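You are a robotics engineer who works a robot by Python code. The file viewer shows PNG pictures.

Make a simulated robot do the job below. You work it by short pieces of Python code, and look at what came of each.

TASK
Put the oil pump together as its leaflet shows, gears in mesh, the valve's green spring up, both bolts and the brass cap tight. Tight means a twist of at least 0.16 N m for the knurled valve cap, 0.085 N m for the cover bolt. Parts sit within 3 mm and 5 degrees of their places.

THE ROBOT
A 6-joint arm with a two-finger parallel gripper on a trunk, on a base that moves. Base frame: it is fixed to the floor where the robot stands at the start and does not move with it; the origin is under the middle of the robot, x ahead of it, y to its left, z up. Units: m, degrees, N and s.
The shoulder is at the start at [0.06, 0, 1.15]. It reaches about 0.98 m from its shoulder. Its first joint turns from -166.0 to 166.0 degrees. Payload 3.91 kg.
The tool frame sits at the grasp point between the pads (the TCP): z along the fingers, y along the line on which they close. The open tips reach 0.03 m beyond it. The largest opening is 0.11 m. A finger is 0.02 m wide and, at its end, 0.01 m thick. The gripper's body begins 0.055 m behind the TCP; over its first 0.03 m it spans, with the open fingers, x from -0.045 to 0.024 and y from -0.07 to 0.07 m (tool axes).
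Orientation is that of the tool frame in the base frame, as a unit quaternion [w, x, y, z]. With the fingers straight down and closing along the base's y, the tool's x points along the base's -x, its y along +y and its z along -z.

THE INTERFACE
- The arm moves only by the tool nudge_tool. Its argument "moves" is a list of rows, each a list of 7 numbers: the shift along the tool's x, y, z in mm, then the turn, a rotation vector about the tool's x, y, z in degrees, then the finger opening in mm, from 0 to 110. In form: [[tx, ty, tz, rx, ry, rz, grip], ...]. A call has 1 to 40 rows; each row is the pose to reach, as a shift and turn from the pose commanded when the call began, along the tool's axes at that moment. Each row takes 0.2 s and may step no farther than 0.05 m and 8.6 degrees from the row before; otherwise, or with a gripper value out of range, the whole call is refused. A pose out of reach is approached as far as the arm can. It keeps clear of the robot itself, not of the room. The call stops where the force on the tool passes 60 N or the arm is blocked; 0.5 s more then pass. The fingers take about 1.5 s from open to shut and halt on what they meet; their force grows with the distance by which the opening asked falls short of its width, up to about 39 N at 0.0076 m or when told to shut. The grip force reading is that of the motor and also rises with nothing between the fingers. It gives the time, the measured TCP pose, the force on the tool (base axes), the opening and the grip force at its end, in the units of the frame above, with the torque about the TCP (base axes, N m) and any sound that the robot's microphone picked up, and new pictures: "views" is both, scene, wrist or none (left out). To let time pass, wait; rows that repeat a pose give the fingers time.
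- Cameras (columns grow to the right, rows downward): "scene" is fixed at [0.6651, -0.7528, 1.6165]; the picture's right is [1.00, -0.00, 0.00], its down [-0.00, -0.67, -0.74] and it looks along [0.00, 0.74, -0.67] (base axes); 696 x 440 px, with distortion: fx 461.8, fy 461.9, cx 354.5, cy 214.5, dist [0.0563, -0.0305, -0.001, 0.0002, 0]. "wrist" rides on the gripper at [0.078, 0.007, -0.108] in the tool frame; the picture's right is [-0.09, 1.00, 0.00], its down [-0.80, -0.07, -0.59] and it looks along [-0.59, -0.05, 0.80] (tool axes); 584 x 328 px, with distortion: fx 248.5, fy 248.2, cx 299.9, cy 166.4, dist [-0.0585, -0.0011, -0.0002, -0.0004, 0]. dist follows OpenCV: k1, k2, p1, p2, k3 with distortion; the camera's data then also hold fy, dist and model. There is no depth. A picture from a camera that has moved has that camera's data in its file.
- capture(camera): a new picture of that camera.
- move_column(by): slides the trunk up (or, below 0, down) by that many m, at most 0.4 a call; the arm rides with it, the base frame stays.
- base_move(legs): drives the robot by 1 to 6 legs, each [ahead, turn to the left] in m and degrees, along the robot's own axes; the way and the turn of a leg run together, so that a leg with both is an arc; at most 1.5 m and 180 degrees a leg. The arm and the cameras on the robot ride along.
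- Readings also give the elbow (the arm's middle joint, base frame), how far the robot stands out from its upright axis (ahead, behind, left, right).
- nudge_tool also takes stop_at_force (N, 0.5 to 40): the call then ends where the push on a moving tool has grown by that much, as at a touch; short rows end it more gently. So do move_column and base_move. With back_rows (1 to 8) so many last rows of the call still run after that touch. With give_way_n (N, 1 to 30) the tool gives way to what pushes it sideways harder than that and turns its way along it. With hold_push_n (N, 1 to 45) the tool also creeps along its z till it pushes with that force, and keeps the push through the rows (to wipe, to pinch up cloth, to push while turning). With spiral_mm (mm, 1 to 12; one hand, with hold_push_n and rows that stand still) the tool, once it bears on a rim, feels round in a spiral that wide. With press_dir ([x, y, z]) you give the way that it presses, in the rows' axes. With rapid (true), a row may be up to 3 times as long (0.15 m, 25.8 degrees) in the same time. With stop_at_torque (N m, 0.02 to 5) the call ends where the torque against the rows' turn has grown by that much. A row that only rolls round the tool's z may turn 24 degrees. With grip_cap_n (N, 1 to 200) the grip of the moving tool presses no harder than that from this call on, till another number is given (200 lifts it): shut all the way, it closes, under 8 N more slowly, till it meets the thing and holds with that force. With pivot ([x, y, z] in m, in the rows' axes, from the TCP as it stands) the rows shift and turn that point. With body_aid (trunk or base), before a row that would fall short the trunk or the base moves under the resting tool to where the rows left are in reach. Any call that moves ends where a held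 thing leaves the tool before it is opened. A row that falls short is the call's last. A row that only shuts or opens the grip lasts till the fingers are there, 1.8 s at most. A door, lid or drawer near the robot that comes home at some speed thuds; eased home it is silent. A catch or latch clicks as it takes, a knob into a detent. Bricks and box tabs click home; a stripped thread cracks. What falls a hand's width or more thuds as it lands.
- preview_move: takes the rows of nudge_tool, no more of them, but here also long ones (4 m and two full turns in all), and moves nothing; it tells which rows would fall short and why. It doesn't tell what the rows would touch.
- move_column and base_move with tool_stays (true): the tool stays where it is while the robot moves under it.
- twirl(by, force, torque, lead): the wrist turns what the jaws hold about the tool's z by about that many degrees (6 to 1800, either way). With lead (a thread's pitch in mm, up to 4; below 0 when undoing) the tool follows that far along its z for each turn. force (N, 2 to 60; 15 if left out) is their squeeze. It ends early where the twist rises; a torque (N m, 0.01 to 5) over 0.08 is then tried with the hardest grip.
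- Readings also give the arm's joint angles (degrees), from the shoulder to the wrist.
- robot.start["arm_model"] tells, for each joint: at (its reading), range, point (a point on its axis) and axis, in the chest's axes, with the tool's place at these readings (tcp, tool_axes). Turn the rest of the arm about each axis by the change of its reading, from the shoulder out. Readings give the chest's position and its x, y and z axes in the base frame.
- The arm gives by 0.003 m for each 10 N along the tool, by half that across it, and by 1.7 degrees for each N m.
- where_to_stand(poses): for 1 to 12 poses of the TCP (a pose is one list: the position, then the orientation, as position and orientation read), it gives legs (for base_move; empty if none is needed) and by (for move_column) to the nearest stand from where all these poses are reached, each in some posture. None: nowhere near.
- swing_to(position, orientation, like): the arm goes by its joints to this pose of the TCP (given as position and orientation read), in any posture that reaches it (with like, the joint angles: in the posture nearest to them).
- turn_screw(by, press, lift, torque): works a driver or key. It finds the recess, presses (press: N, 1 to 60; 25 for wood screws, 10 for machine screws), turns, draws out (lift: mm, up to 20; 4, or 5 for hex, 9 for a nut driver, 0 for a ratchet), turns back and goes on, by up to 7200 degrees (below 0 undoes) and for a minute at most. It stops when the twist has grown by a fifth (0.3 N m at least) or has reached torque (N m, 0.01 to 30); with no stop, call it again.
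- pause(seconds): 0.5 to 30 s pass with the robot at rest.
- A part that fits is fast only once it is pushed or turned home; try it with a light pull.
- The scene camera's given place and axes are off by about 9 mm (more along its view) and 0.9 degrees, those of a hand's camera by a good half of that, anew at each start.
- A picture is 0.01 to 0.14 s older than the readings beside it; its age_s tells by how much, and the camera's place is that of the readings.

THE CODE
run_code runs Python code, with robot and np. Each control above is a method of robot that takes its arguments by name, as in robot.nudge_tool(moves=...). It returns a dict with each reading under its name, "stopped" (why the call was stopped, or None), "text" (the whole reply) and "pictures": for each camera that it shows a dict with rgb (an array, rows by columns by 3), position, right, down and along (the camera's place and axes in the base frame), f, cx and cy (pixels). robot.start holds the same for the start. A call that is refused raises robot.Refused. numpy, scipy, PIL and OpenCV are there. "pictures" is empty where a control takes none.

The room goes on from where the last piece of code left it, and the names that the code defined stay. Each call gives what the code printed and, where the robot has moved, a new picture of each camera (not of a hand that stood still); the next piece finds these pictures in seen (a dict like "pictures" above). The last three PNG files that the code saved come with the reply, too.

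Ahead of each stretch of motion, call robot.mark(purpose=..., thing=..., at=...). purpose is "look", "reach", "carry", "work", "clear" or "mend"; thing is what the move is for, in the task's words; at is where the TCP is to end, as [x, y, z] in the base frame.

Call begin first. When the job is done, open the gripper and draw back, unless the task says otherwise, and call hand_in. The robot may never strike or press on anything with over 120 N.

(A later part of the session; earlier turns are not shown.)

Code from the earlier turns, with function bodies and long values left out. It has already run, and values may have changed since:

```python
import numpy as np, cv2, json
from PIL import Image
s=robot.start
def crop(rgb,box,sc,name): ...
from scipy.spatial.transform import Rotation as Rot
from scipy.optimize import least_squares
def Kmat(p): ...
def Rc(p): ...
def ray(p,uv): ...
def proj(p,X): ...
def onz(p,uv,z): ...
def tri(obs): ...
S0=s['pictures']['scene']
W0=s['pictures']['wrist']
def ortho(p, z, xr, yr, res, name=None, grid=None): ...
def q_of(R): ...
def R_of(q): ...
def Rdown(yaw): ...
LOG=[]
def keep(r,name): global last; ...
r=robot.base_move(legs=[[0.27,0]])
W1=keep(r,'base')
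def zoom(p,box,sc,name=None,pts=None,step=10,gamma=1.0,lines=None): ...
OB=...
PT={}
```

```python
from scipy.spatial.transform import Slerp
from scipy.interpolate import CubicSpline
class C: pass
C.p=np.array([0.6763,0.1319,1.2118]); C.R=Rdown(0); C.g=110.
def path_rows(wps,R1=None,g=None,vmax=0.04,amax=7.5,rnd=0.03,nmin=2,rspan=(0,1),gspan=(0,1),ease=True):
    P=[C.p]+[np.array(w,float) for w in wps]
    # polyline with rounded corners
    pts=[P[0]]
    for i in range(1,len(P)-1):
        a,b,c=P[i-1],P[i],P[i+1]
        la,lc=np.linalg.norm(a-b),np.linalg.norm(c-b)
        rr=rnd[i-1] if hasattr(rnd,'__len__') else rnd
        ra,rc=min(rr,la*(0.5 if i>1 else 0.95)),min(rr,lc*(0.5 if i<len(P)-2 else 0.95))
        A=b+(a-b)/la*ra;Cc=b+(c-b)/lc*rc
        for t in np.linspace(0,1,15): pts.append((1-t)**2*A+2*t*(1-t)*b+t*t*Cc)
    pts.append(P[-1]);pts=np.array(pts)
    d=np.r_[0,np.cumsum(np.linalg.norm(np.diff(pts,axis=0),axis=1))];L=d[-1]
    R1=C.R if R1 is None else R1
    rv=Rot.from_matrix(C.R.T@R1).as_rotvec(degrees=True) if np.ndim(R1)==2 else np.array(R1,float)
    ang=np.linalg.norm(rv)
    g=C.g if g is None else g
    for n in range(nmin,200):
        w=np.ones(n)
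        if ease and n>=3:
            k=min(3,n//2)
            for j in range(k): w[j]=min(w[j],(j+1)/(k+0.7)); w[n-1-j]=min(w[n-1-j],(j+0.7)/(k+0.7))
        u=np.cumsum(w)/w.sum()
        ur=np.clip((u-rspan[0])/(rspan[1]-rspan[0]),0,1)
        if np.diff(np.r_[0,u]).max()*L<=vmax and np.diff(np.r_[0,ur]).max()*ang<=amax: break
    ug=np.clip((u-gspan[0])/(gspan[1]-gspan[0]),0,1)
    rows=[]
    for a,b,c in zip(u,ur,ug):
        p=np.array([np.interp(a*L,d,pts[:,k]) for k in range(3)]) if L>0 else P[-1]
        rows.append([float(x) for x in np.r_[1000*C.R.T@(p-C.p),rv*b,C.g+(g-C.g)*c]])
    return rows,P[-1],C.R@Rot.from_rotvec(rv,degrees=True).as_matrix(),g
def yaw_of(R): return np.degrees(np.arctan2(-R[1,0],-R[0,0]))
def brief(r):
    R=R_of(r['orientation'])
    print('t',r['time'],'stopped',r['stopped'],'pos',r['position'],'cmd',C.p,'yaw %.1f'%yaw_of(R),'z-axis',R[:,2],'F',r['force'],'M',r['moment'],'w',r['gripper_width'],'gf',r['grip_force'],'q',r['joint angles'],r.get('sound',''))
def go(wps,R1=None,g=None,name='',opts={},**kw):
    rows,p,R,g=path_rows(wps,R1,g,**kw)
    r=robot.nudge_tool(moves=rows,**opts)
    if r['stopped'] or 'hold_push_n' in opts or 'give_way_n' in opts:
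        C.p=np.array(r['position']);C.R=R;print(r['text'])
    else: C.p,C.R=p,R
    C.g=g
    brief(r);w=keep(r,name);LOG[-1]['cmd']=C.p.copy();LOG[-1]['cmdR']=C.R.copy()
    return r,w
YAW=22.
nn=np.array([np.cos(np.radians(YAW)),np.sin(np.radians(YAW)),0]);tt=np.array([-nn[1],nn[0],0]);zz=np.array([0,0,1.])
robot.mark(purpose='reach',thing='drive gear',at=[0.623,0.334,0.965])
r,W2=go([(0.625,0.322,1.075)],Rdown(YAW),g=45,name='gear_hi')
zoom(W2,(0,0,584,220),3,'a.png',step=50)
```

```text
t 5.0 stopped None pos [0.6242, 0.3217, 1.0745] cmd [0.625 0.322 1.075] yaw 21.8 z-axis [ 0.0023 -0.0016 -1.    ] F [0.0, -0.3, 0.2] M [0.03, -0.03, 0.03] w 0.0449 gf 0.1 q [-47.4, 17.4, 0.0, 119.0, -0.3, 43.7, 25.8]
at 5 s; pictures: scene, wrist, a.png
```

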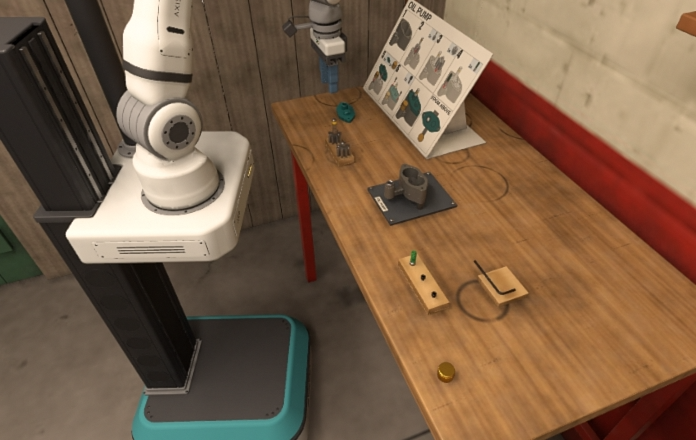

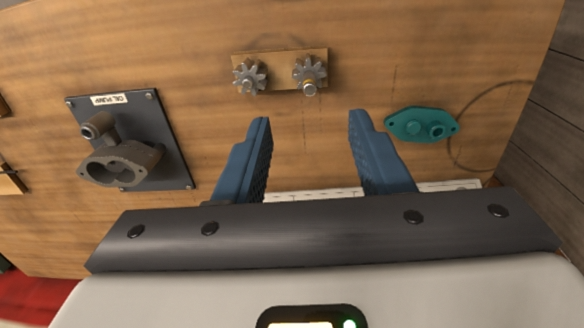

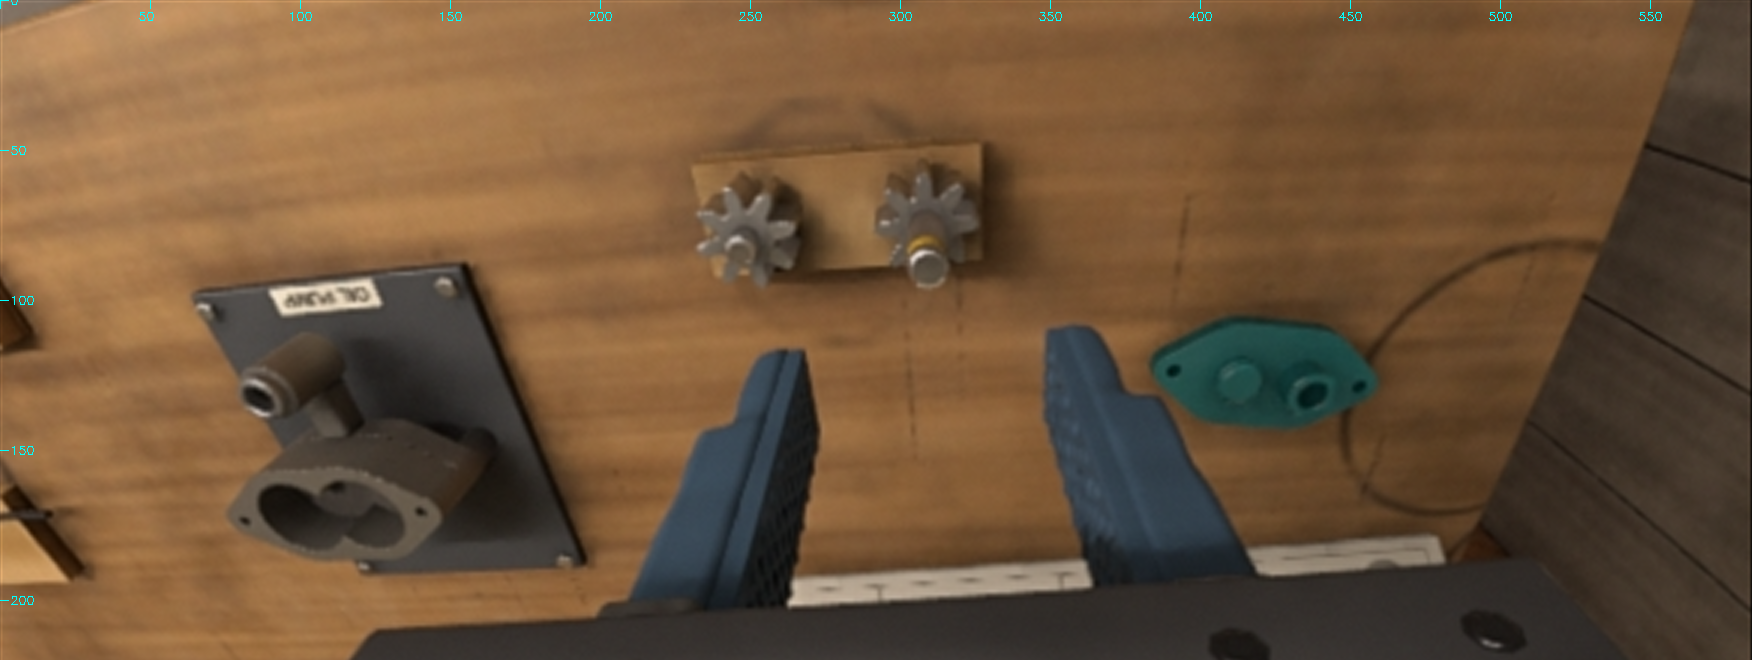

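```python
zoom(W2,(55,80,205,200),8,'a.png')
zoom(W2,(220,40,390,160),8,'b.png')
a=zoom(W2,(375,95,470,150),8)
b=zoom(W1,(185,110,235,165),8);c=zoom(W1,(390,95,440,150),8)
Image.fromarray(np.hstack([a,b,c])).save('c.png')
```

```text
at 5 s; pictures: a.png, b.png, c.png
```

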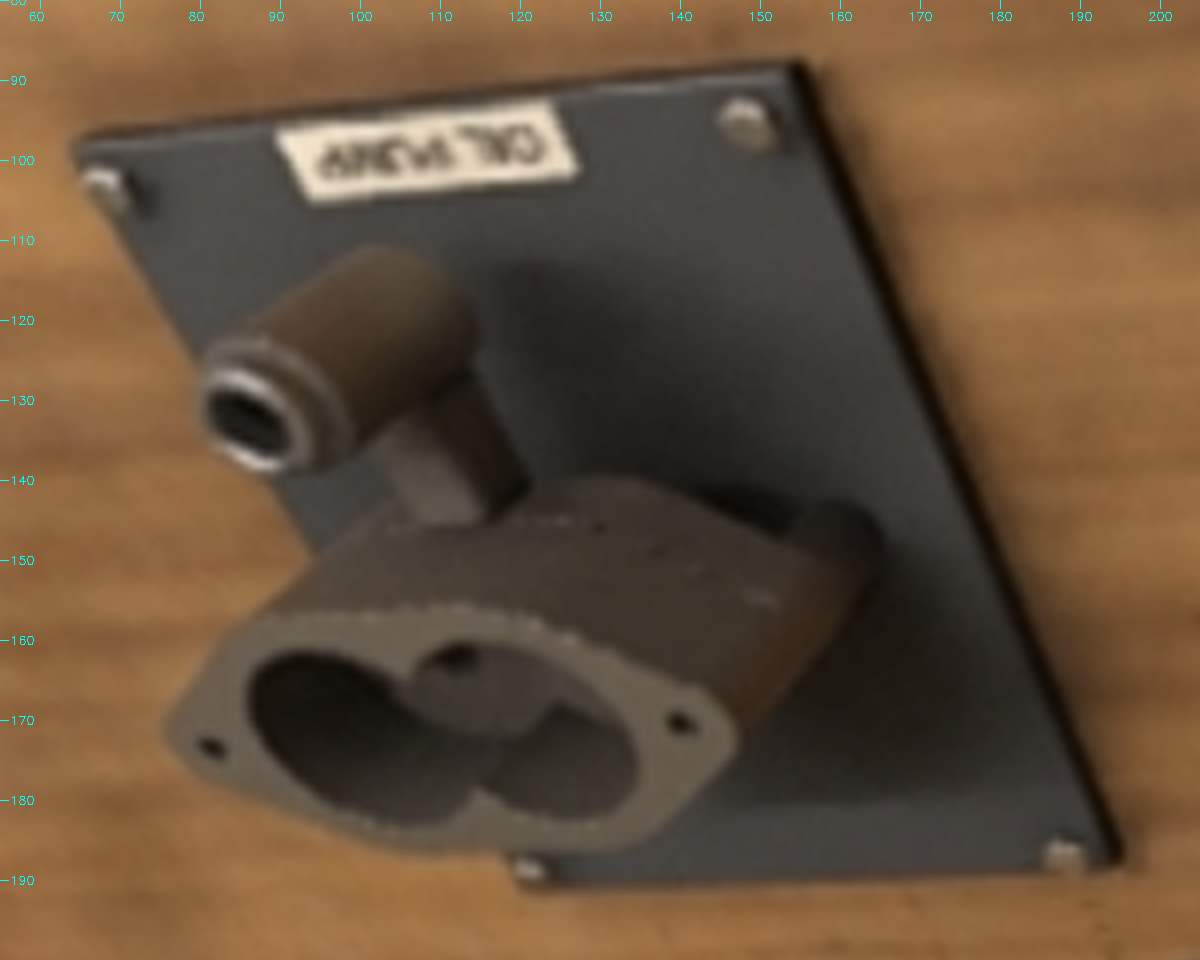

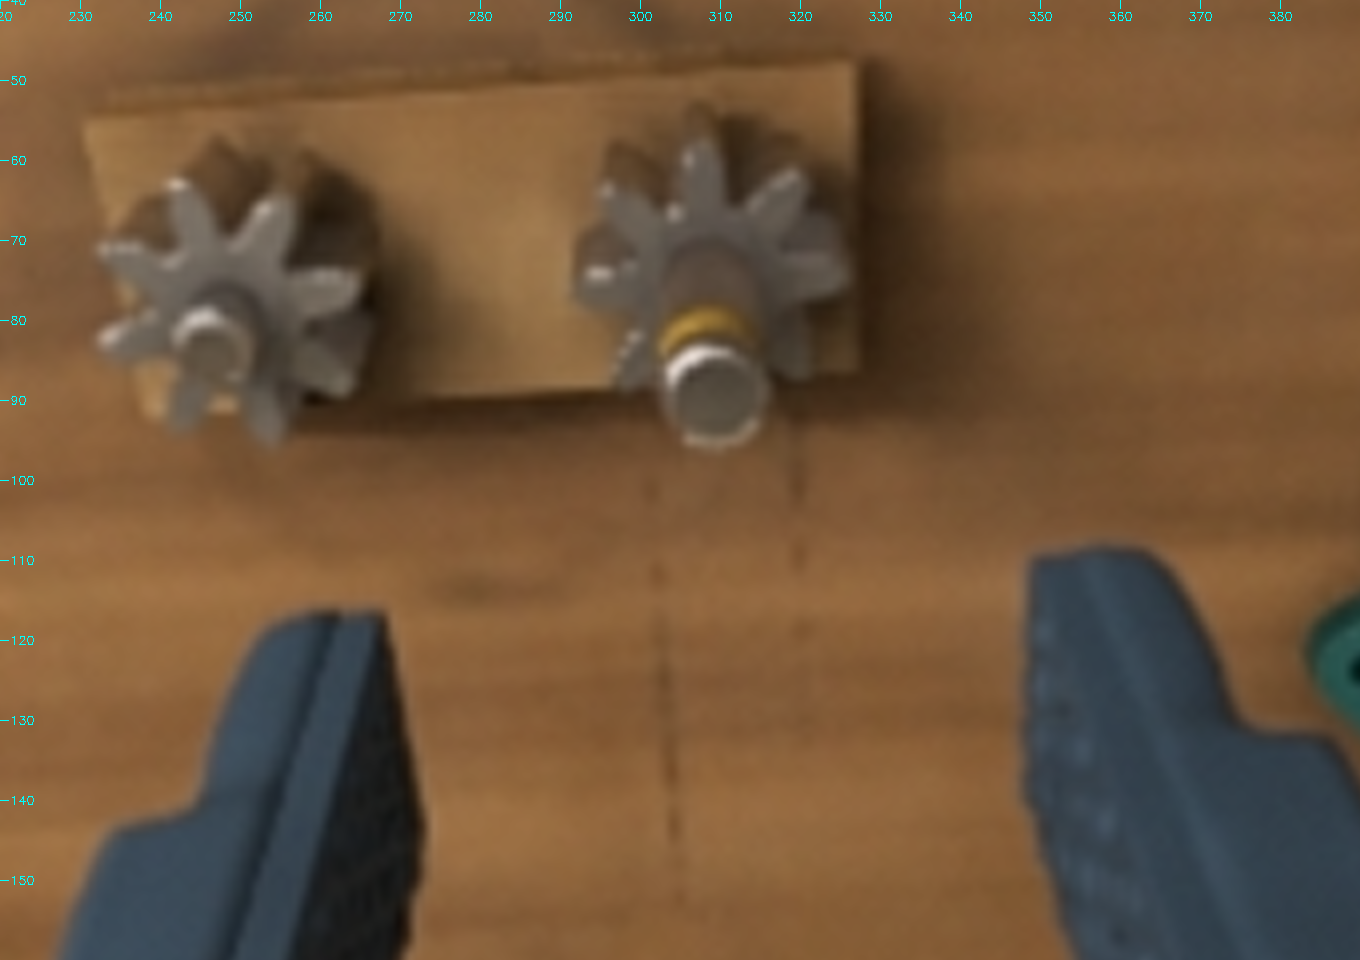

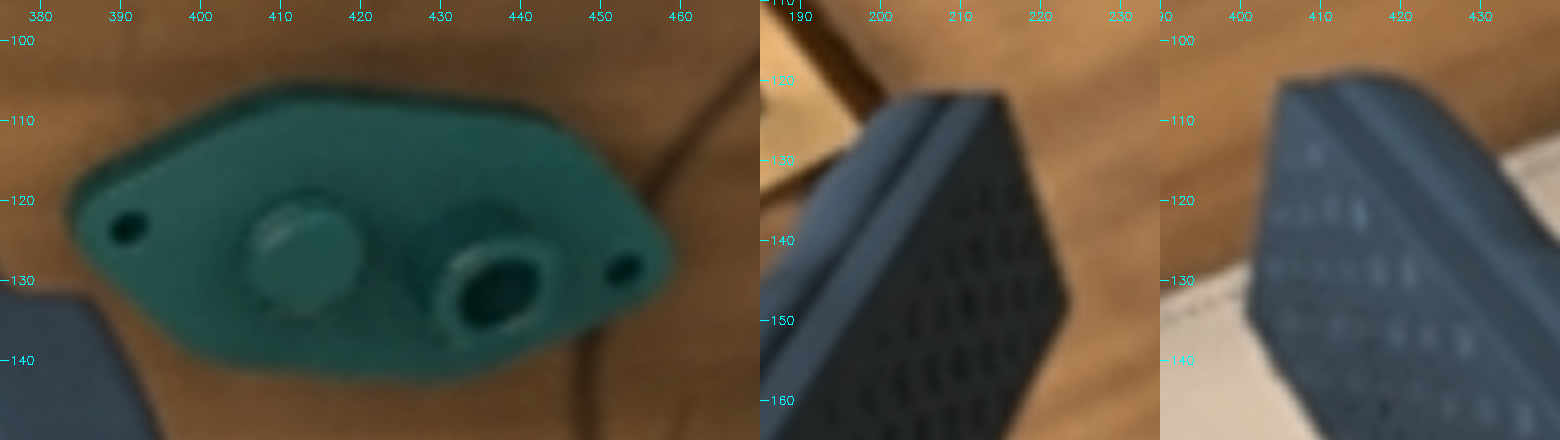

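```python
for L in LOG:
    print(L['name'],L['R'].T@(L['pic']['position']-L['pos']),Rot.from_matrix(L['R'].T@Rc(L['pic'])).as_rotvec(degrees=True))
c=robot.capture(camera='wrist');print({k:v for k,v in c.items() if k!='pictures'});print(c['pictures']['wrist']['position'],W2['position'])
print(np.abs(c['pictures']['wrist']['rgb'].astype(int)-W2['rgb']).mean())
```

```text
start [ 0.0771  0.007  -0.1103] [-27.4921 -30.1367  91.512 ]
base [ 0.0783  0.0079 -0.1086] [-27.5186 -30.0727  91.5685]
gear_hi [ 0.0766  0.0065 -0.1082] [-27.566  -30.2149  91.4759]
{'stopped': None, 'text': 'taken', 'taken': ''}
[0.5504 0.2995 1.1826] [0.5504 0.2995 1.1826]
5.343212287003007
at 5 s; pictures: none, as the robot has not moved
```

```python
def cap_avg(cam='wrist',n=5):
    ps=[robot.capture(camera=cam)['pictures'][cam] for _ in range(n)]
    p=dict(ps[-1]);p['rgb']=np.clip(np.mean([q['rgb'] for q in ps],0)+0.5,0,255).astype(np.uint8);return p
def keep(r,name):
    global last
    last=r
    w=cap_avg()
    LOG.append(dict(name=name,pic=w,pos=np.array(r['position']),R=R_of(r['orientation']),width=r['gripper_width'],r=r))
    return w
def view(name): return [L for L in LOG if L['name']==name][-1]
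def nominal():
    t=np.mean([L['R'].T@(L['pic']['position']-L['pos']) for L in LOG]+[np.array([0.078,0.007,-0.108])]*6,0)
    R=Rot.from_matrix([L['R'].T@Rc(L['pic']) for L in LOG]).mean().as_matrix()
    return t,R
def toolprior(L,t0,R0):
    Rb=Rc(L['pic'])@R0.T; pb=L['pic']['position']-Rb@t0
    return (L['pos']+pb)/2,Rot.from_matrix([L['R'],Rb]).mean().as_matrix()
def fproj(intr,Y):
    x=Y[...,0]/Y[...,2];y=Y[...,1]/Y[...,2];k1,k2,p1,p2,k3=intr['dist'];r2=x*x+y*y;k=1+k1*r2+k2*r2*r2+k3*r2**3
    return np.stack([intr['f']*(x*k+2*p1*x*y+p2*(r2+2*x*x))+intr['cx'],intr['fy']*(y*k+p1*(r2+2*y*y)+2*p2*x*y)+intr['cy']],-1)
def mkcam(intr,pos,R):
    p=dict(intr);p['position']=np.array(pos);p['right'],p['down'],p['along']=R.T;return p
rv2=lambda v: Rot.from_rotvec(v).as_matrix()
OBS={ # point: {view: uv}
'FL':dict(base=(309.7,68.8),scene=(370.4,187.7),start=(318.3,185),gear_hi=(148.3,95.6)),
'FR':dict(base=(249.4,98.3),scene=(391.0,219.9),start=(273.3,200.8),gear_hi=(68.2,103.7)),
'BL':dict(base=(342.2,141.0),scene=(427.7,173.2),gear_hi=(188.0,187.1)),
'BR':dict(base=(288.4,160.8),scene=(452.4,202.9),gear_hi=(121.0,188.7)),
'vbore':dict(base=(281.6,106.1),scene=(389.5,182.3),gear_hi=(86.2,132.4)),
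'hL':dict(base=(321.0,125.2),scene=(404.5,165.3),gear_hi=(140.1,170.4)),
'hR':dict(base=(275.6,144.2),scene=(421.8,187.5),gear_hi=(81.4,173.4)),
'lab1':dict(base=(290.6,74.0),gear_hi=(123.9,92.5),scene=(374.0,197.0)),
'lab2':dict(base=(293.9,81.4),gear_hi=(127.4,102.0),scene=(379.2,195.7)),
'lab3':dict(base=(268.0,93.7),gear_hi=(93.6,105.7),scene=(387.7,209.8)),
'lab4':dict(base=(264.2,86.6),gear_hi=(89.2,96.2),scene=(383.0,211.4)),
'idtop':dict(base=(397.7,21.7),scene=(342.4,143.6),start=(381,170),gear_hi=(246.5,83.5)),
'drtop':dict(base=(454.7,3.0),scene=(333.9,120.3),start=(420,168.5),gear_hi=(309.5,89.6)),
'cvS':dict(base=(546.6,14.1),scene=(344.3,104.0),start=(495.8,155),gear_hi=(437.3,131.5)),
'cvR':dict(base=(504.9,22.1),scene=(348.9,118.6),gear_hi=(391.0,123.4)),
'cvL':dict(base=(557.3,9.4),start=(505,147.3),gear_hi=(453.0,128.7)),
'cap':dict(base=(90.3,144.5),scene=(446.5,370)),
'b1':dict(base=(164.7,133.5),scene=(423.2,277)),
'b2':dict(base=(148.7,142.3),scene=(434,294)),
'vtop':dict(base=(176,130.5),scene=(413.7,252)),
'tcorner':dict(start=(556.3,35.0),scene=(271.3,103.3)),
}
FING=[(0.110,1,-1,(215.4,121.6)),(0.110,-1,-1,(223.8,147.8)),(0.110,1,1,(405.0,105.0)),(0.110,-1,1,(400.6,134.0)),
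      (0.045,1,-1,(268.0,116.5)),(0.045,-1,-1,(273.2,143.8)),(0.045,1,1,(348.8,109.6)),(0.045,-1,1,(347.9,138.1))]
TOOLPT=[] # (tool xyz fixed unknown) not used yet
def BA(verbose=True,extra=None):
    global HE,SC,PT,FA,TP
    t0,R0=nominal()
    vs=sorted({v for o in OBS.values() for v in o if v!='scene'})
    pri={v:toolprior(view(v),t0,R0) for v in vs}
    ks=list(OBS)
    def init(k):
        if k in PT: return PT[k]
        return tri([((S0 if v=='scene' else view(v)['pic']),uv) for v,uv in OBS[k].items()])[0]
    x0=np.r_[np.zeros(12),0.0095,0.029,np.zeros(6*len(vs)),np.concatenate([init(k) for k in ks])]
    def unpack(x):
        he=(t0+x[:3],R0@rv2(x[3:6]));sc=(S0['position']+x[6:9],Rc(S0)@rv2(x[9:12]))
        tp={v:(pri[v][0]+x[14+6*i:17+6*i],pri[v][1]@rv2(x[17+6*i:20+6*i])) for i,v in enumerate(vs)}
        P=dict(zip(ks,x[14+6*len(vs):].reshape(-1,3)))
        return he,sc,tp,P
    def res(x,det=False):
        he,sc,tp,P=unpack(x);out=[];dd={}
        cams={v:(tp[v][0]+tp[v][1]@he[0],tp[v][1]@he[1]) for v in vs};cams['scene']=sc
        for k in ks:
            for v,uv in OBS[k].items():
                e=fproj(S0 if v=='scene' else W0,(P[k]-cams[v][0])@cams[v][1])-uv;out.append(e/0.35);dd[k,v]=e
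        for w,sx,sy,uv in FING:
            e=fproj(W0,(np.array([sx*x[12],sy*w/2,x[13]])-he[0])@he[1])-uv;out.append(e/0.4);dd['f',w,sx,sy]=e
        out+=[x[:3]/0.004,x[3:6]/np.radians(0.5),x[6:9]/0.008,x[9:12]/np.radians(0.8),[(x[12]-0.0095)/0.001,(x[13]-0.0295)/0.001]]
        for i,v in enumerate(vs):
            out+=[x[14+6*i:17+6*i]/(0.0015 if v=='start' else 0.0005),x[17+6*i:20+6*i]/np.radians(0.08)]
        if extra: out.append(extra(P))
        return dd if det else np.concatenate(out)
    sol=least_squares(res,x0,loss='soft_l1',f_scale=2,x_scale=0.001)
    HE,SCp,TP,P=unpack(sol.x);PT.update(P);SC=mkcam(S0,*SCp);FA=sol.x[12:14]
    sd=np.sqrt(np.diag(np.linalg.inv(sol.jac.T@sol.jac)))
    if verbose:
        print('cost',sol.cost,'HE dt',sol.x[:3]*1e3,'+-',sd[:3]*1e3,'dr',np.degrees(sol.x[3:6]),'+-',np.degrees(sd[3:6]),'HE t',HE[0])
        print('scene',sol.x[6:9]*1e3,np.degrees(sol.x[9:12]),'finger',FA)
        for i,v in enumerate(vs): print(v,np.round(sol.x[14+6*i:17+6*i]*1e3,2),np.round(np.degrees(sol.x[17+6*i:20+6*i]),2))
        for i,k in enumerate(ks): print(k,PT[k],np.round(sd[14+6*len(vs)+3*i:][:3]*1e3,1))
        print({k:np.round(e,1).tolist() for k,e in res(sol.x,True).items() if np.abs(e).max()>0.6})
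def camof(name):
    L=view(name)
    p,R=TP[name] if name in TP else toolprior(L,*nominal())
    c=mkcam(L['pic'],p+R@HE[0],R@HE[1]);c['tp']=p;c['tR']=R;return c
BA()
```

```text
cost 44.16143622392791 HE dt [-8.8257 -3.9646  5.2392] +- [0.52   0.5575 1.0839] dr [-0.0565 -0.9397  0.0284] +- [0.2076 0.1919 0.0986] HE t [ 0.0689  0.0031 -0.1031]
scene [  6.4855   2.264  -13.1488] [-0.6786  0.6155  0.7378] finger [0.0093 0.0291]
base [-0.13 -0.19 -0.05] [-0.02  0.01 -0.04]
gear_hi [0.2  0.11 0.11] [-0.01 -0.02  0.03]
start [-0.87  0.64 -0.19] [ 0.06  0.01 -0.02]
FL [0.7265 0.1346 0.8694] [1.3 1.  1.9]
FR [0.7691 0.0185 0.8694] [1.5 1.2 2. ]
BL [0.8766 0.19   0.8701] [1.8 1.2 2.1]
BR [0.9184 0.0729 0.8692] [1.9 1.4 2.2]
vbore [0.7664 0.0838 0.9261] [1.3 1.  1.8]
hL [0.8073 0.1468 0.9273] [1.4 1.  1.8]
hR [0.8385 0.0623 0.9272] [1.5 1.1 1.9]
lab1 [0.7326 0.1005 0.8674] [1.4 1.1 1.9]
lab2 [0.7455 0.1044 0.8682] [1.4 1.1 1.9]
lab3 [0.7641 0.0544 0.8675] [1.5 1.2 2. ]
lab4 [0.7514 0.0497 0.8663] [1.5 1.2 2. ]
idtop [0.6588 0.2643 0.9141] [1.  0.8 1.8]
drtop [0.6367 0.3271 0.9446] [0.9 0.8 1.9]
cvS [0.661  0.5151 0.8855] [1.4 2.2 2.9]
cvR [0.6742 0.4574 0.8697] [1.4 1.8 2.8]
cvL [0.6556 0.5459 0.8693] [1.5 2.4 3.1]
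cap [ 0.8327 -0.3565  0.8731] [2.3 2.3 2.8]
b1 [ 0.8175 -0.1645  0.885 ] [1.9 1.6 2.3]
b2 [ 0.833  -0.2069  0.8858] [2.  1.8 2.4]
vtop [ 0.8009 -0.1215  0.9116] [1.7 1.5 2.2]
tcorner [0.4307 0.5674 0.8605] [1.4 4.1 4.7]
{('idtop', 'scene'): [0.7, -0.5], ('drtop', 'scene'): [0.7, -0.1], ('cvS', 'start'): [-0.7, -0.5], ('f', 0.045, 1, -1): [1.1, -0.1], ('f', 0.045, -1, -1): [1.0, -0.1], ('f', 0.045, 1, 1): [-1.3, 0.1], ('f', 0.045, -1, 1): [-0.7, -0.0]}
at 5 s; pictures: none, as the robot has not moved
```

```python
def BA(verbose=True,extra=None,show=None):
    global HE,SC,PT,FA,TP
    t0,R0=nominal()
    vs=sorted({v for o in OBS.values() for v in o if v!='scene'})
    pri={v:toolprior(view(v),t0,R0) for v in vs}
    ks=list(OBS);N=15
    def init(k):
        if k in PT: return PT[k]
        return tri([((SC if v=='scene' else camof(v)),uv) for v,uv in OBS[k].items()])[0]
    x0=np.r_[np.zeros(12),0.0095,0.029,0,np.zeros(6*len(vs)),np.concatenate([init(k) for k in ks])]
    def unpack(x):
        he=(t0+x[:3],R0@rv2(x[3:6]));sc=(S0['position']+x[6:9],Rc(S0)@rv2(x[9:12]))
        tp={v:(pri[v][0]+x[N+6*i:N+3+6*i],pri[v][1]@rv2(x[N+3+6*i:N+6+6*i])) for i,v in enumerate(vs)}
        P=dict(zip(ks,x[N+6*len(vs):].reshape(-1,3)))
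        return he,sc,tp,P
    def res(x,det=False):
        he,sc,tp,P=unpack(x);out=[];dd={}
        cams={v:(tp[v][0]+tp[v][1]@he[0],tp[v][1]@he[1]) for v in vs};cams['scene']=sc
        for k in ks:
            for v,uv in OBS[k].items():
                e=fproj(S0 if v=='scene' else W0,(P[k]-cams[v][0])@cams[v][1])-uv;out.append(e/0.35);dd[k,v]=e
        for w,sx,sy,uv in FING:
            e=fproj(W0,(np.array([sx*x[12],sy*(w+x[14])/2,x[13]])-he[0])@he[1])-uv;out.append(e/0.4);dd['f',w,sx,sy]=e
        out+=[x[:3]/0.005,x[3:6]/np.radians(0.5),x[6:9]/0.009,x[9:12]/np.radians(0.9),[(x[12]-0.0095)/0.001,(x[13]-0.0295)/0.002,x[14]/0.002]]
        for i,v in enumerate(vs):
            out+=[x[N+6*i:N+3+6*i]/(0.0015 if v=='start' else 0.0005),x[N+3+6*i:N+6+6*i]/np.radians(0.08)]
        if extra: out.append(extra(P))
        return dd if det else np.concatenate(out)
    sol=least_squares(res,x0,loss='soft_l1',f_scale=2,x_scale=0.001)
    HE,SCp,TP,P=unpack(sol.x);PT.update(P);SC=mkcam(S0,*SCp);FA=sol.x[12:15]
    sd=np.sqrt(np.diag(np.linalg.inv(sol.jac.T@sol.jac)))
    if verbose:
        print('cost',sol.cost,'HE dt',sol.x[:3]*1e3,'+-',sd[:3]*1e3,'dr',np.degrees(sol.x[3:6]),'+-',np.degrees(sd[3:6]),'HE t',HE[0])
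        print('scene',sol.x[6:9]*1e3,np.degrees(sol.x[9:12]),'finger',FA)
        for i,v in enumerate(vs): print(v,np.round(sol.x[N+6*i:N+3+6*i]*1e3,2),np.round(np.degrees(sol.x[N+3+6*i:N+6+6*i]),2))
        for i,k in enumerate(ks):
            if show is None or k in show: print(k,PT[k],np.round(sd[N+6*len(vs)+3*i:][:3]*1e3,1))
        print({k:np.round(e,1).tolist() for k,e in res(sol.x,True).items() if np.abs(e).max()>0.6})
BA()
```

```text
cost 31.07824425012431 HE dt [-7.1377 -3.7986  1.7387] +- [0.6316 0.5387 1.9947] dr [-0.0692 -0.9661  0.0078] +- [0.2072 0.1874 0.0991] HE t [ 0.0706  0.0032 -0.1066]
scene [  5.3642   3.7923 -11.2789] [-0.6439  0.588   0.7164] finger [0.0095 0.0287 0.0024]
base [-0.15 -0.25 -0.07] [-0.01  0.01 -0.04]
gear_hi [0.19 0.18 0.12] [-0.01 -0.02  0.02]
start [-0.5   0.53 -0.24] [ 0.06  0.01 -0.01]
FL [0.7246 0.1344 0.8737] [1.4 1.  2.5]
FR [0.7672 0.0185 0.8736] [1.6 1.2 2.6]
BL [0.8744 0.1897 0.8744] [1.8 1.2 2.8]
BR [0.9161 0.0729 0.8735] [2.  1.3 2.8]
vbore [0.7645 0.0837 0.9302] [1.3 1.  2.5]
hL [0.8052 0.1466 0.9314] [1.4 1.  2.5]
hR [0.8364 0.0623 0.9313] [1.6 1.1 2.6]
lab1 [0.7308 0.1004 0.8716] [1.4 1.1 2.6]
lab2 [0.7436 0.1043 0.8724] [1.4 1.1 2.6]
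lab3 [0.7622 0.0543 0.8718] [1.5 1.1 2.6]
lab4 [0.7495 0.0496 0.8706] [1.5 1.1 2.6]
idtop [0.657  0.2638 0.9182] [1.  0.8 2.5]
drtop [0.635  0.3266 0.9487] [0.9 0.8 2.5]
cvS [0.6591 0.514  0.8898] [1.4 2.2 3.4]
cvR [0.6723 0.4564 0.874 ] [1.4 1.8 3.3]
cvL [0.6538 0.5448 0.8735] [1.5 2.4 3.5]
cap [ 0.8307 -0.3558  0.8778] [2.3 2.3 3.3]
b1 [ 0.8155 -0.1642  0.8894] [1.9 1.6 2.9]
b2 [ 0.831  -0.2066  0.8903] [2.  1.8 3. ]
vtop [ 0.799  -0.1214  0.9158] [1.8 1.5 2.8]
tcorner [0.4293 0.566  0.8649] [1.4 4.1 5. ]
{('idtop', 'scene'): [0.6, -0.5], ('drtop', 'scene'): [0.7, -0.1], ('cvS', 'start'): [-0.7, -0.5]}
at 5 s; pictures: none, as the robot has not moved
```

```python
YAW=20.3
nn=np.array([np.cos(np.radians(YAW)),np.sin(np.radians(YAW)),0]);tt=np.array([-nn[1],nn[0],0])
robot.mark(purpose='reach',thing='drive gear',at=[0.635,0.3266,0.954])
r,W3=go([(0.635,0.3266,0.990)],Rdown(YAW),g=28,name='gear_lo',vmax=0.03)
c=camof('gear_lo')
zoom(W3,(170,30,400,180),6,'a.png',pts=proj(c,[PT['drtop'],PT['idtop']]))
zoom(W3,(0,0,584,220),3,'b.png',step=50,pts=proj(c,list(PT.values())))
```

```text
t 6.8 stopped None pos [0.6361, 0.3269, 0.9885] cmd [0.635  0.3266 0.99  ] yaw 20.5 z-axis [-0.0023  0.0016 -1.    ] F [-1.2, -0.9, -0.5] M [0.03, 0.0, -0.03] w 0.0279 gf 0.1 q [-46.6, 27.7, 0.0, 120.1, 0.4, 32.2, 25.9]
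at 7 s; pictures: scene, wrist, a.png, b.png
```

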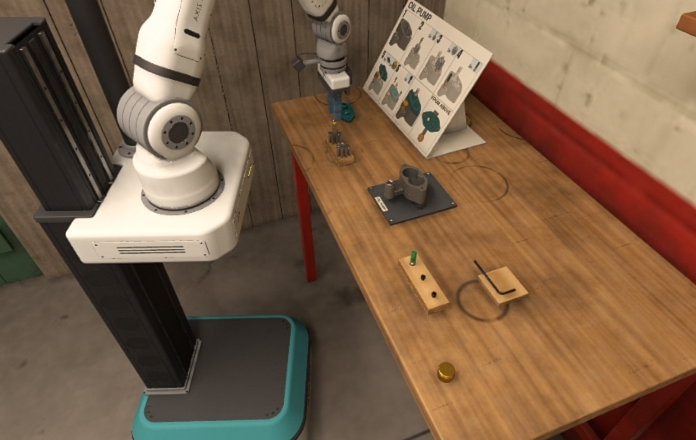

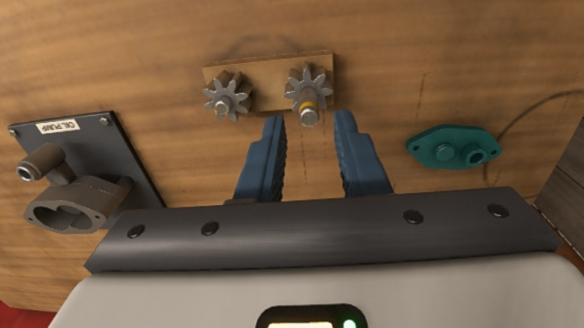

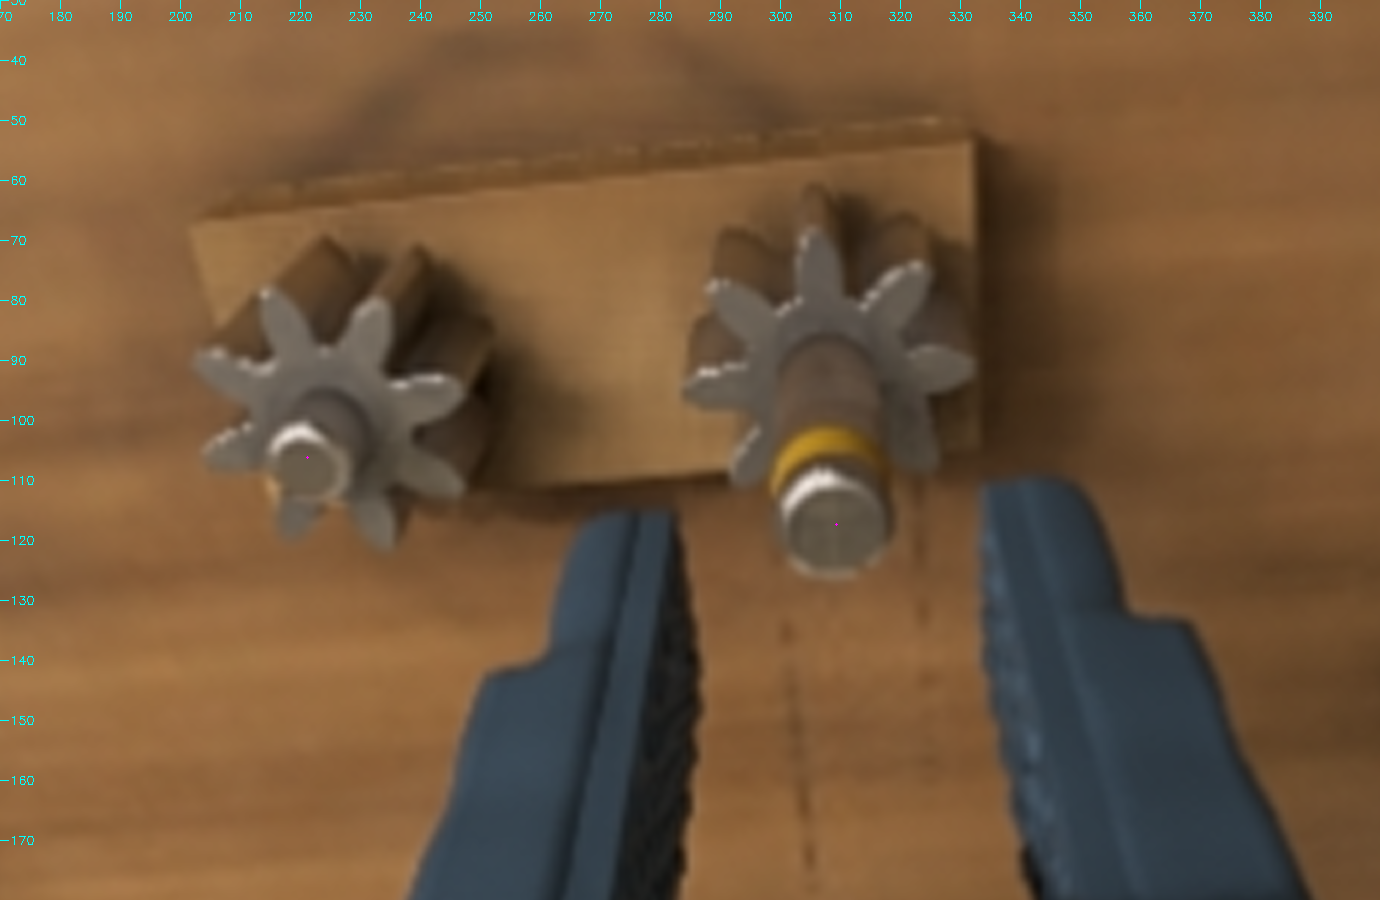

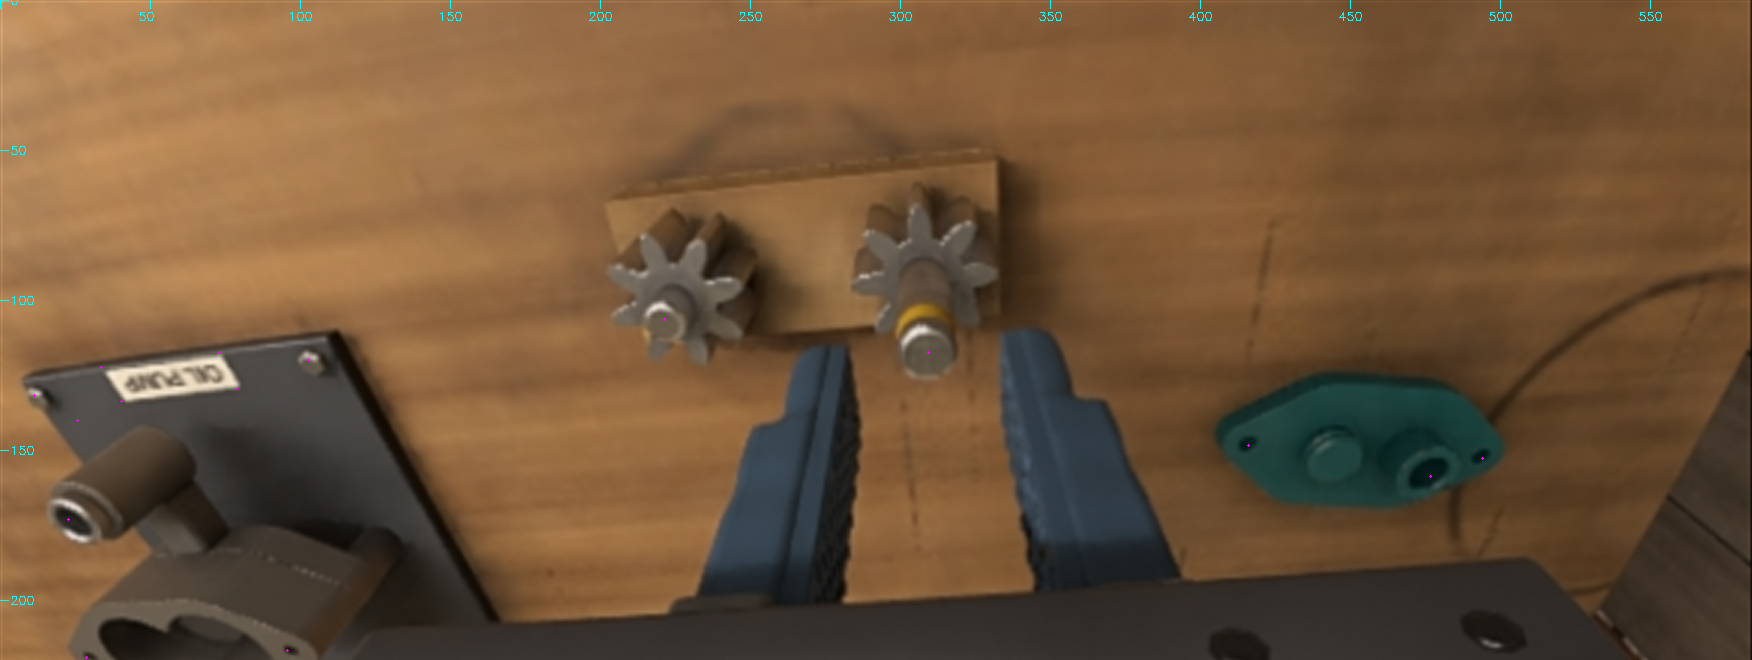

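```python
def Z(pt,org,sc): return (org[0]+pt[0]/sc,org[1]+pt[1]/sc)
def darkblob(p,uv,rad=4,it=4,frac=0.5):
    g=p['rgb'].astype(np.float32).mean(2);u,v=uv
    for _ in range(it):
        sc=8;M=np.array([[sc,0,-(u-rad)*sc],[0,sc,-(v-rad)*sc]],float);n=int(2*rad*sc)+1
        w=cv2.warpAffine(g,M,(n,n),flags=cv2.INTER_CUBIC)
        yy,xx=np.mgrid[:n,:n];rr=np.hypot(xx-rad*sc,yy-rad*sc)/(rad*sc)
        bg=np.median(w[(rr>0.8)&(rr<1)]);mn=w[rr<0.7].min()
        wt=np.clip((mn+(bg-mn)*(frac+0.25)-w)/((bg-mn)*0.5),0,1)*(rr<1)
        u+=((wt*xx).sum()/wt.sum()-rad*sc)/sc;v+=((wt*yy).sum()/wt.sum()-rad*sc)/sc
    return (u,v)
OBS['drtop']['gear_lo']=(309.2,117.8);OBS['idtop']['gear_lo']=(220.8,107.7)
lo=[(268,288),(380,298),(462,385),(461,492),(388,548),(287,540),(203,458),(195,355)]
hi=[(176,179),(283,196),(362,280),(350,390),(275,444),(174,432),(97,345),(98,249)]
for i,(a,b) in enumerate(zip(lo,hi)): OBS['it%d'%i]=dict(gear_lo=Z(a,(170,30),6),gear_hi=Z(b,(220,40),8))
lo=[(816,228),(922,263),(974,368),(930,471),None,(737,485),(684,392),(709,281)]
hi=[(702,139),(797,170),(848,270),(803,378),None,(620,388),(578,282),(603,182)]
for i,(a,b) in enumerate(zip(lo,hi)):
    if a: OBS['dt%d'%i]=dict(gear_lo=Z(a,(170,30),6),gear_hi=Z(b,(220,40),8))
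OBS['blk1']=dict(gear_lo=Z((189,228),(170,30),6),gear_hi=Z((83,121),(220,40),8),base=Z((60,86),(365,0),8))
OBS['blk2']=dict(gear_lo=Z((976,141),(170,30),6),gear_hi=Z((858,64),(220,40),8))
FING+=[(0.028,1,-1,(282.2,115.0)),(0.028,1,1,(333.8,110.3))]
c=camof('gear_lo')
for k,rad in [('hL',4.5),('cvR',5),('cvL',5),('vbore',6.5),('cvS',7)]:
    uv=darkblob(W3,proj(c,PT[k])[0],rad);print(k,proj(c,PT[k])[0],uv);OBS[k]['gear_lo']=uv
for v in ['base','gear_hi']:
    for k,rad in [('hL',3.5),('hR',3.5),('cvR',4),('cvL',4)]:
        uv=darkblob(view(v)['pic'],OBS[k][v],rad);print(v,k,OBS[k][v],uv);OBS[k][v]=uv
zoom(W3,(0,100,150,240),8,'a.png',pts=[OBS[k]['gear_lo'] for k in ['hL','vbore']])
BA()
```

```text
hL [ 95.7138 216.6225] (np.float64(96.7793365364576), np.float64(216.56267833801613))
cvR [416.0392 148.257 ] (np.float64(415.6299865279568), np.float64(147.71073697507674))
cvL [494.058  152.5377] (np.float64(493.2877743546486), np.float64(151.91473281382306))
vbore [ 22.8221 173.0963] (np.float64(23.999924105478602), np.float64(173.4324040859871))
cvS [476.5725 158.7362] (np.float64(475.7669556373155), np.float64(157.38866361025188))
base hL (321.0, 125.2) (np.float64(321.01438888715614), np.float64(125.32240295420175))
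base hR (275.6, 144.2) (np.float64(275.57777692384616), np.float64(144.19884111358806))
base cvR (504.9, 22.1) (np.float64(504.7548911798075), np.float64(22.12852138428813))
base cvL (557.3, 9.4) (np.float64(556.9982019029205), np.float64(9.309937241080547))
gear_hi hL (140.1, 170.4) (np.float64(140.05897770576533), np.float64(170.45855880794497))
gear_hi hR (81.4, 173.4) (np.float64(81.56335336345717), np.float64(173.47182116423917))
gear_hi cvR (391.0, 123.4) (np.float64(391.0028220253968), np.float64(123.47756764323972))
gear_hi cvL (453.0, 128.7) (np.float64(452.8363052915659), np.float64(128.8618310175279))
cost 41.040379167976795 HE dt [-6.8441 -3.579   2.0895] +- [0.5051 0.4348 1.9476] dr [-0.1928 -1.0048 -0.0053] +- [0.1642 0.1554 0.0944] HE t [ 0.0709  0.0034 -0.1063]
scene [ 4.6373  3.972  -7.3083] [-0.8424  0.6689  0.7206] finger [0.0096 0.0288 0.0023]
base [-0.09 -0.3  -0.04] [-0.02  0.01 -0.04]
gear_hi [ 0.36  0.23 -0.1 ] [-0.    0.   -0.02]
gear_lo [-0.17 -0.02  0.22] [-0.01 -0.03  0.08]
start [-0.89  0.54 -0.52] [ 0.08  0.02 -0.04]
FL [0.7256 0.1342 0.8728] [1.  0.8 2.3]
FR [0.7682 0.0181 0.873 ] [1.3 1.  2.4]
BL [0.8759 0.1896 0.8735] [1.5 1.  2.5]
BR [0.9177 0.0725 0.8729] [1.6 1.1 2.6]
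vbore [0.7654 0.0834 0.9295] [1.  0.8 2.2]
hL [0.8064 0.1463 0.9306] [1.1 0.8 2.2]
hR [0.8377 0.062  0.9308] [1.3 0.9 2.3]
lab1 [0.7318 0.1001 0.8708] [1.1 0.8 2.4]
lab2 [0.7447 0.104  0.8716] [1.1 0.8 2.4]
lab3 [0.7632 0.054  0.8711] [1.2 0.9 2.4]
lab4 [0.7506 0.0493 0.8699] [1.2 0.9 2.4]
idtop [0.6578 0.2637 0.9182] [0.7 0.5 2.3]
drtop [0.6357 0.3268 0.9477] [0.7 0.5 2.3]
cvS [0.6603 0.5162 0.8864] [1.1 1.9 2.9]
cvR [0.6736 0.4577 0.8714] [1.  1.4 2.8]
cvL [0.6548 0.5459 0.8715] [1.1 2.  2.9]
cap [ 0.8317 -0.3568  0.8776] [2. 2. 3.]
b1 [ 0.8165 -0.1648  0.8892] [1.6 1.4 2.7]
b2 [ 0.832  -0.2073  0.8901] [1.7 1.5 2.7]
vtop [ 0.7999 -0.1218  0.9156] [1.5 1.2 2.5]
tcorner [0.4299 0.5678 0.8619] [1.2 3.8 4.5]
it0 [0.6418 0.2537 0.904 ] [1.6 1.1 4.6]
it1 [0.6405 0.2676 0.9016] [1.8 0.9 5.3]
it2 [0.6458 0.2808 0.9107] [1.9 0.7 5.2]
it3 [0.6633 0.282  0.9051] [2.1 0.7 4.8]
it4 [0.6733 0.2734 0.9072] [2.  0.8 4.3]
it5 [0.6759 0.2592 0.9065] [2.  0.9 4.1]
it6 [0.667  0.2467 0.9052] [1.8 1.1 4.1]
it7 [0.6548 0.2439 0.9008] [1.7 1.1 4.3]
dt0 [0.6185 0.3203 0.8982] [ 3.1  1.1 12.8]
dt1 [0.6145 0.3318 0.9166] [2.3 1.4 9.6]
dt2 [0.6242 0.3415 0.9189] [2.  1.3 6.7]
dt3 [0.6425 0.3425 0.9083] [2.2 1.2 6. ]
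dt5 [0.6515 0.3183 0.9073] [2.3 0.7 5.9]
dt6 [0.6331 0.3081 0.9272] [2.  0.5 5.8]
dt7 [0.6232 0.3082 0.9159] [2.3 0.5 8.2]
blk1 [0.6444 0.2361 0.8815] [0.8 0.6 2.4]
blk2 [0.6075 0.3407 0.8729] [ 3.2  2.8 18.3]
{('idtop', 'scene'): [0.6, -0.8], ('cvS', 'start'): [-0.7, -0.9]}
at 7 s; pictures: a.png
```

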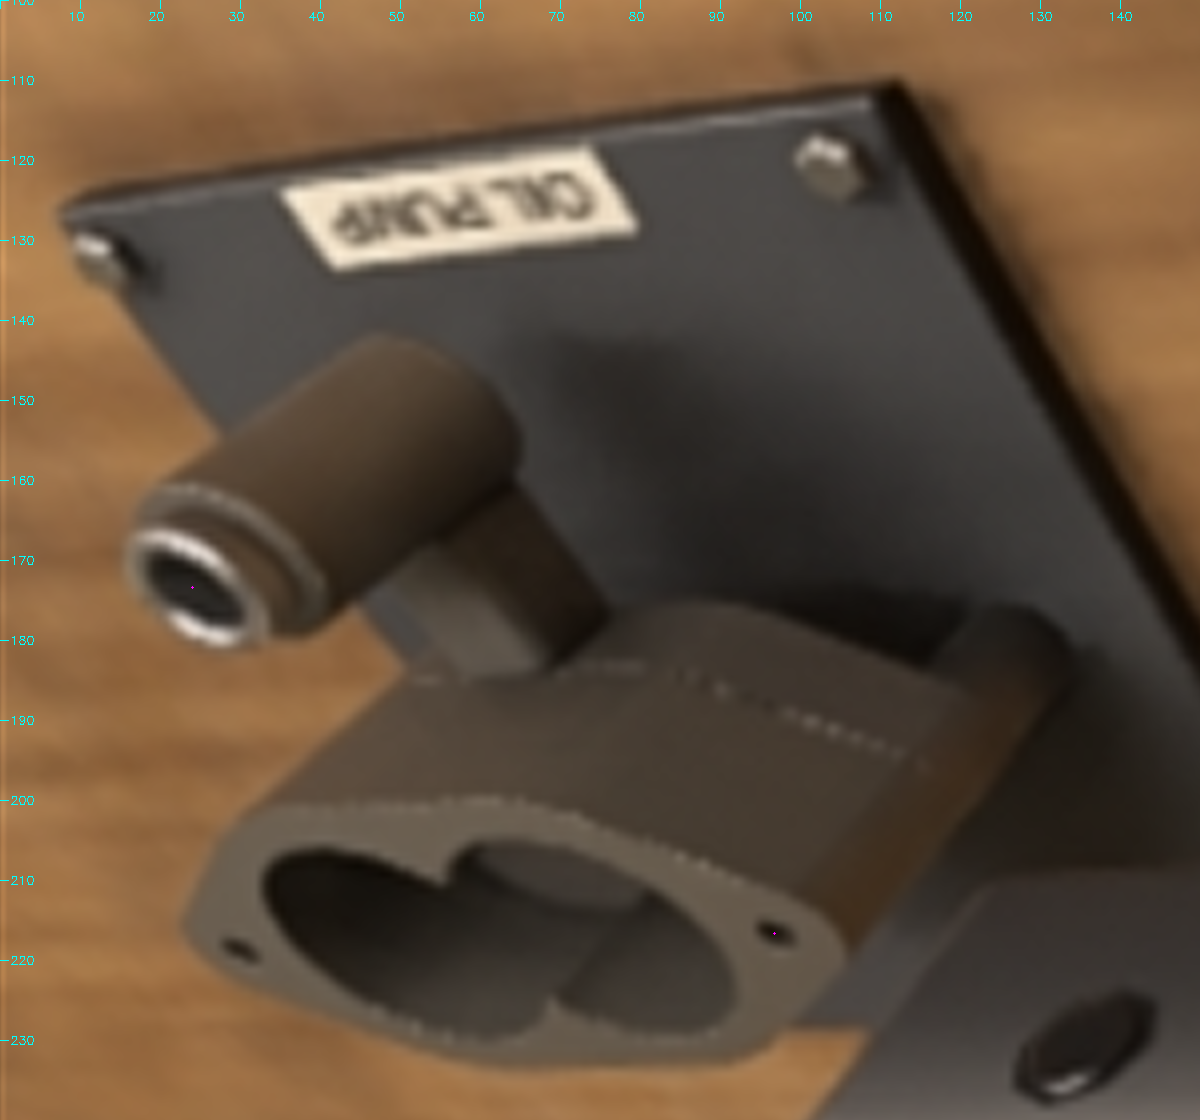

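```python
from scipy.ndimage import map_coordinates, gaussian_filter
OBS['hR']['gear_lo']=darkblob(W3,(30,218.7),4.5)
OBS['FL']['gear_lo']=(104.0,121.3);OBS['FR']['gear_lo']=(12.8,132.3)
OBS['lab1']['gear_lo']=(74.0,118.2);OBS['lab2']['gear_lo']=(79.9,128.9);OBS['lab3']['gear_lo']=(41.6,133.9);OBS['lab4']['gear_lo']=(34.8,123.7)
BA(show=['hL','hR','vbore','idtop','drtop'])
def cp(c,X): return fproj(c,(np.asarray(X,float)-c['position'])@Rc(c))
def circ(cen,r,a=None):
    a=np.arange(0,360,6) if a is None else np.asarray(a)
    return np.asarray(cen)+r*np.c_[np.cos(np.radians(a)),np.sin(np.radians(a)),np.zeros(len(a))]
def edge_pts(c,cen,r,angs,sign=1,w=2.5,chan=None):
    # image edge points near the projected circle; sign=+1: brighter outside
    g=c['rgb'].astype(float);g=g.mean(2) if chan is None else g@np.array(chan,float)
    P=cp(c,circ(cen,r,angs));T=cp(c,circ(cen,r,np.asarray(angs)+1.))-P;Nn=np.c_[T[:,1],-T[:,0]];Nn/=np.linalg.norm(Nn,axis=1)[:,None]
    Nn*=np.sign(((P-cp(c,cen))*Nn).sum(1))[:,None]
    ss=np.arange(-w,w+.01,0.1);Q=P[:,None]+ss[None,:,None]*Nn[:,None]
    f=lambda Q: map_coordinates(g,[Q[...,1],Q[...,0]],order=3,mode='nearest')
    d=f(Q+0.5*Nn[:,None])-f(Q-0.5*Nn[:,None]);d=d*sign if sign else np.abs(d)
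    i=d.argmax(1);ok=(i>0)&(i<len(ss)-1)&(d.max(1)>3)
    return Q[np.arange(len(i)),i][ok]
def backz(c,uvs,z): return np.array([onz(c,tuple(u),z) for u in uvs])
def fitcirc(P,r=None):
    x0=np.r_[P[:,:2].mean(0),np.linalg.norm(P[:,:2]-P[:,:2].mean(0),axis=1).mean()]
    f=lambda x:np.linalg.norm(P[:,:2]-x[:2],axis=1)-(r or x[2])
    s_=least_squares(f,x0,loss='soft_l1',f_scale=0.0002,x_scale=0.001);return s_.x,np.std(f(s_.x))
HC=(PT['hL']+PT['hR'])/2;d=PT['hL']-PT['hR'];HY=np.degrees(np.arctan2(d[1],d[0]))-90;print('housing',HC,HY,np.linalg.norm(d))
for v in ['base','gear_hi','gear_lo']:
    c=camof(v);o=[]
    for sg in (1,-1):
        cen=HC+sg*0.016*tt;r_=0.0205
        for it in range(2):
            E=edge_pts(c,cen,r_,HY+sg*90+np.arange(-125,126,5));x,e=fitcirc(backz(c,E,HC[2]));cen=np.r_[x[:2],HC[2]];r_=x[2]
        print(v,sg,x,e,'rel n,t',(cen-HC)@nn,(cen-HC)@tt)
def fitgear(pre,top):
    def f(x):
        out=[]
        for i in range(8):
            k=pre+str(i)
            if k in OBS:
                for v,uv in OBS[k].items():
                    out.append(cp(camof(v),circ([x[0],x[1],x[2]],x[3],[x[4]-45*i]))[0]-uv)
        out.append((x[:2]-top[:2])/0.0002);return np.concatenate(out)
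    s_=least_squares(f,np.r_[top[:2],0.906,0.02,200],x_scale=[.001]*4+[1]);return s_.x,np.std(s_.fun)
GD=fitgear('dt',PT['drtop']);GI=fitgear('it',PT['idtop']);print(GD,GI)
```

```text
cost 45.231423138956124 HE dt [-6.8634 -3.5364  2.0813] +- [0.5043 0.4339 1.9476] dr [-0.1864 -1.0203 -0.0077] +- [0.1639 0.155  0.0944] HE t [ 0.0709  0.0034 -0.1063]
scene [ 4.4788  3.6904 -7.4372] [-0.837   0.6789  0.7197] finger [0.0096 0.0288 0.0023]
base [-0.07 -0.31 -0.04] [-0.02  0.   -0.04]
gear_hi [ 0.36  0.22 -0.14] [-0.02 -0.   -0.02]
gear_lo [-0.19  0.01  0.26] [ 0.01 -0.02  0.08]
start [-0.88  0.6  -0.51] [ 0.07  0.02 -0.04]
vbore [0.7654 0.0833 0.9296] [1.  0.8 2.2]
hL [0.8065 0.1463 0.9306] [1.1 0.8 2.2]
hR [0.8376 0.0618 0.9306] [1.2 0.9 2.3]
idtop [0.6579 0.2637 0.9181] [0.7 0.5 2.3]
drtop [0.6357 0.3268 0.9476] [0.7 0.5 2.3]
{('idtop', 'scene'): [0.6, -0.8], ('cvS', 'start'): [-0.6, -0.9]}
housing [0.822  0.104  0.9306] 20.24392669838207 0.08999680893228763
base 1 [0.8168 0.1193 0.0189] 0.00032310680605686164 rel n,t 0.00034241087115383334 0.016116736956321535
base -1 [0.8277 0.0897 0.0189] 0.00019165237398957786 rel n,t 0.0003521861628914907 -0.015463779173147117
gear_hi 1 [0.8166 0.1192 0.019 ] 0.00018057945622658138 rel n,t 0.00013908742539209693 0.016067102396240984
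gear_hi -1 [0.8276 0.0895 0.0189] 0.00022622414270165146 rel n,t 0.00016388548133904792 -0.015608821354204857
gear_lo 1 [0.8166 0.1191 0.019 ] 0.00015903191361693375 rel n,t 0.00010342564390164711 0.01600185670748182
gear_lo -1 [0.8274 0.0894 0.0189] 0.0003061478842640441 rel n,t 1.7867870034557938e-05 -0.015571701678736885
(array([  0.6358,   0.3266,   0.9019,   0.0194, 200.0154]), np.float64(0.617312698381747)) (array([  0.6578,   0.2636,   0.9053,   0.0192, 210.1792]), np.float64(0.31524941681346325))
at 7 s; pictures: none, as the robot has not moved
```

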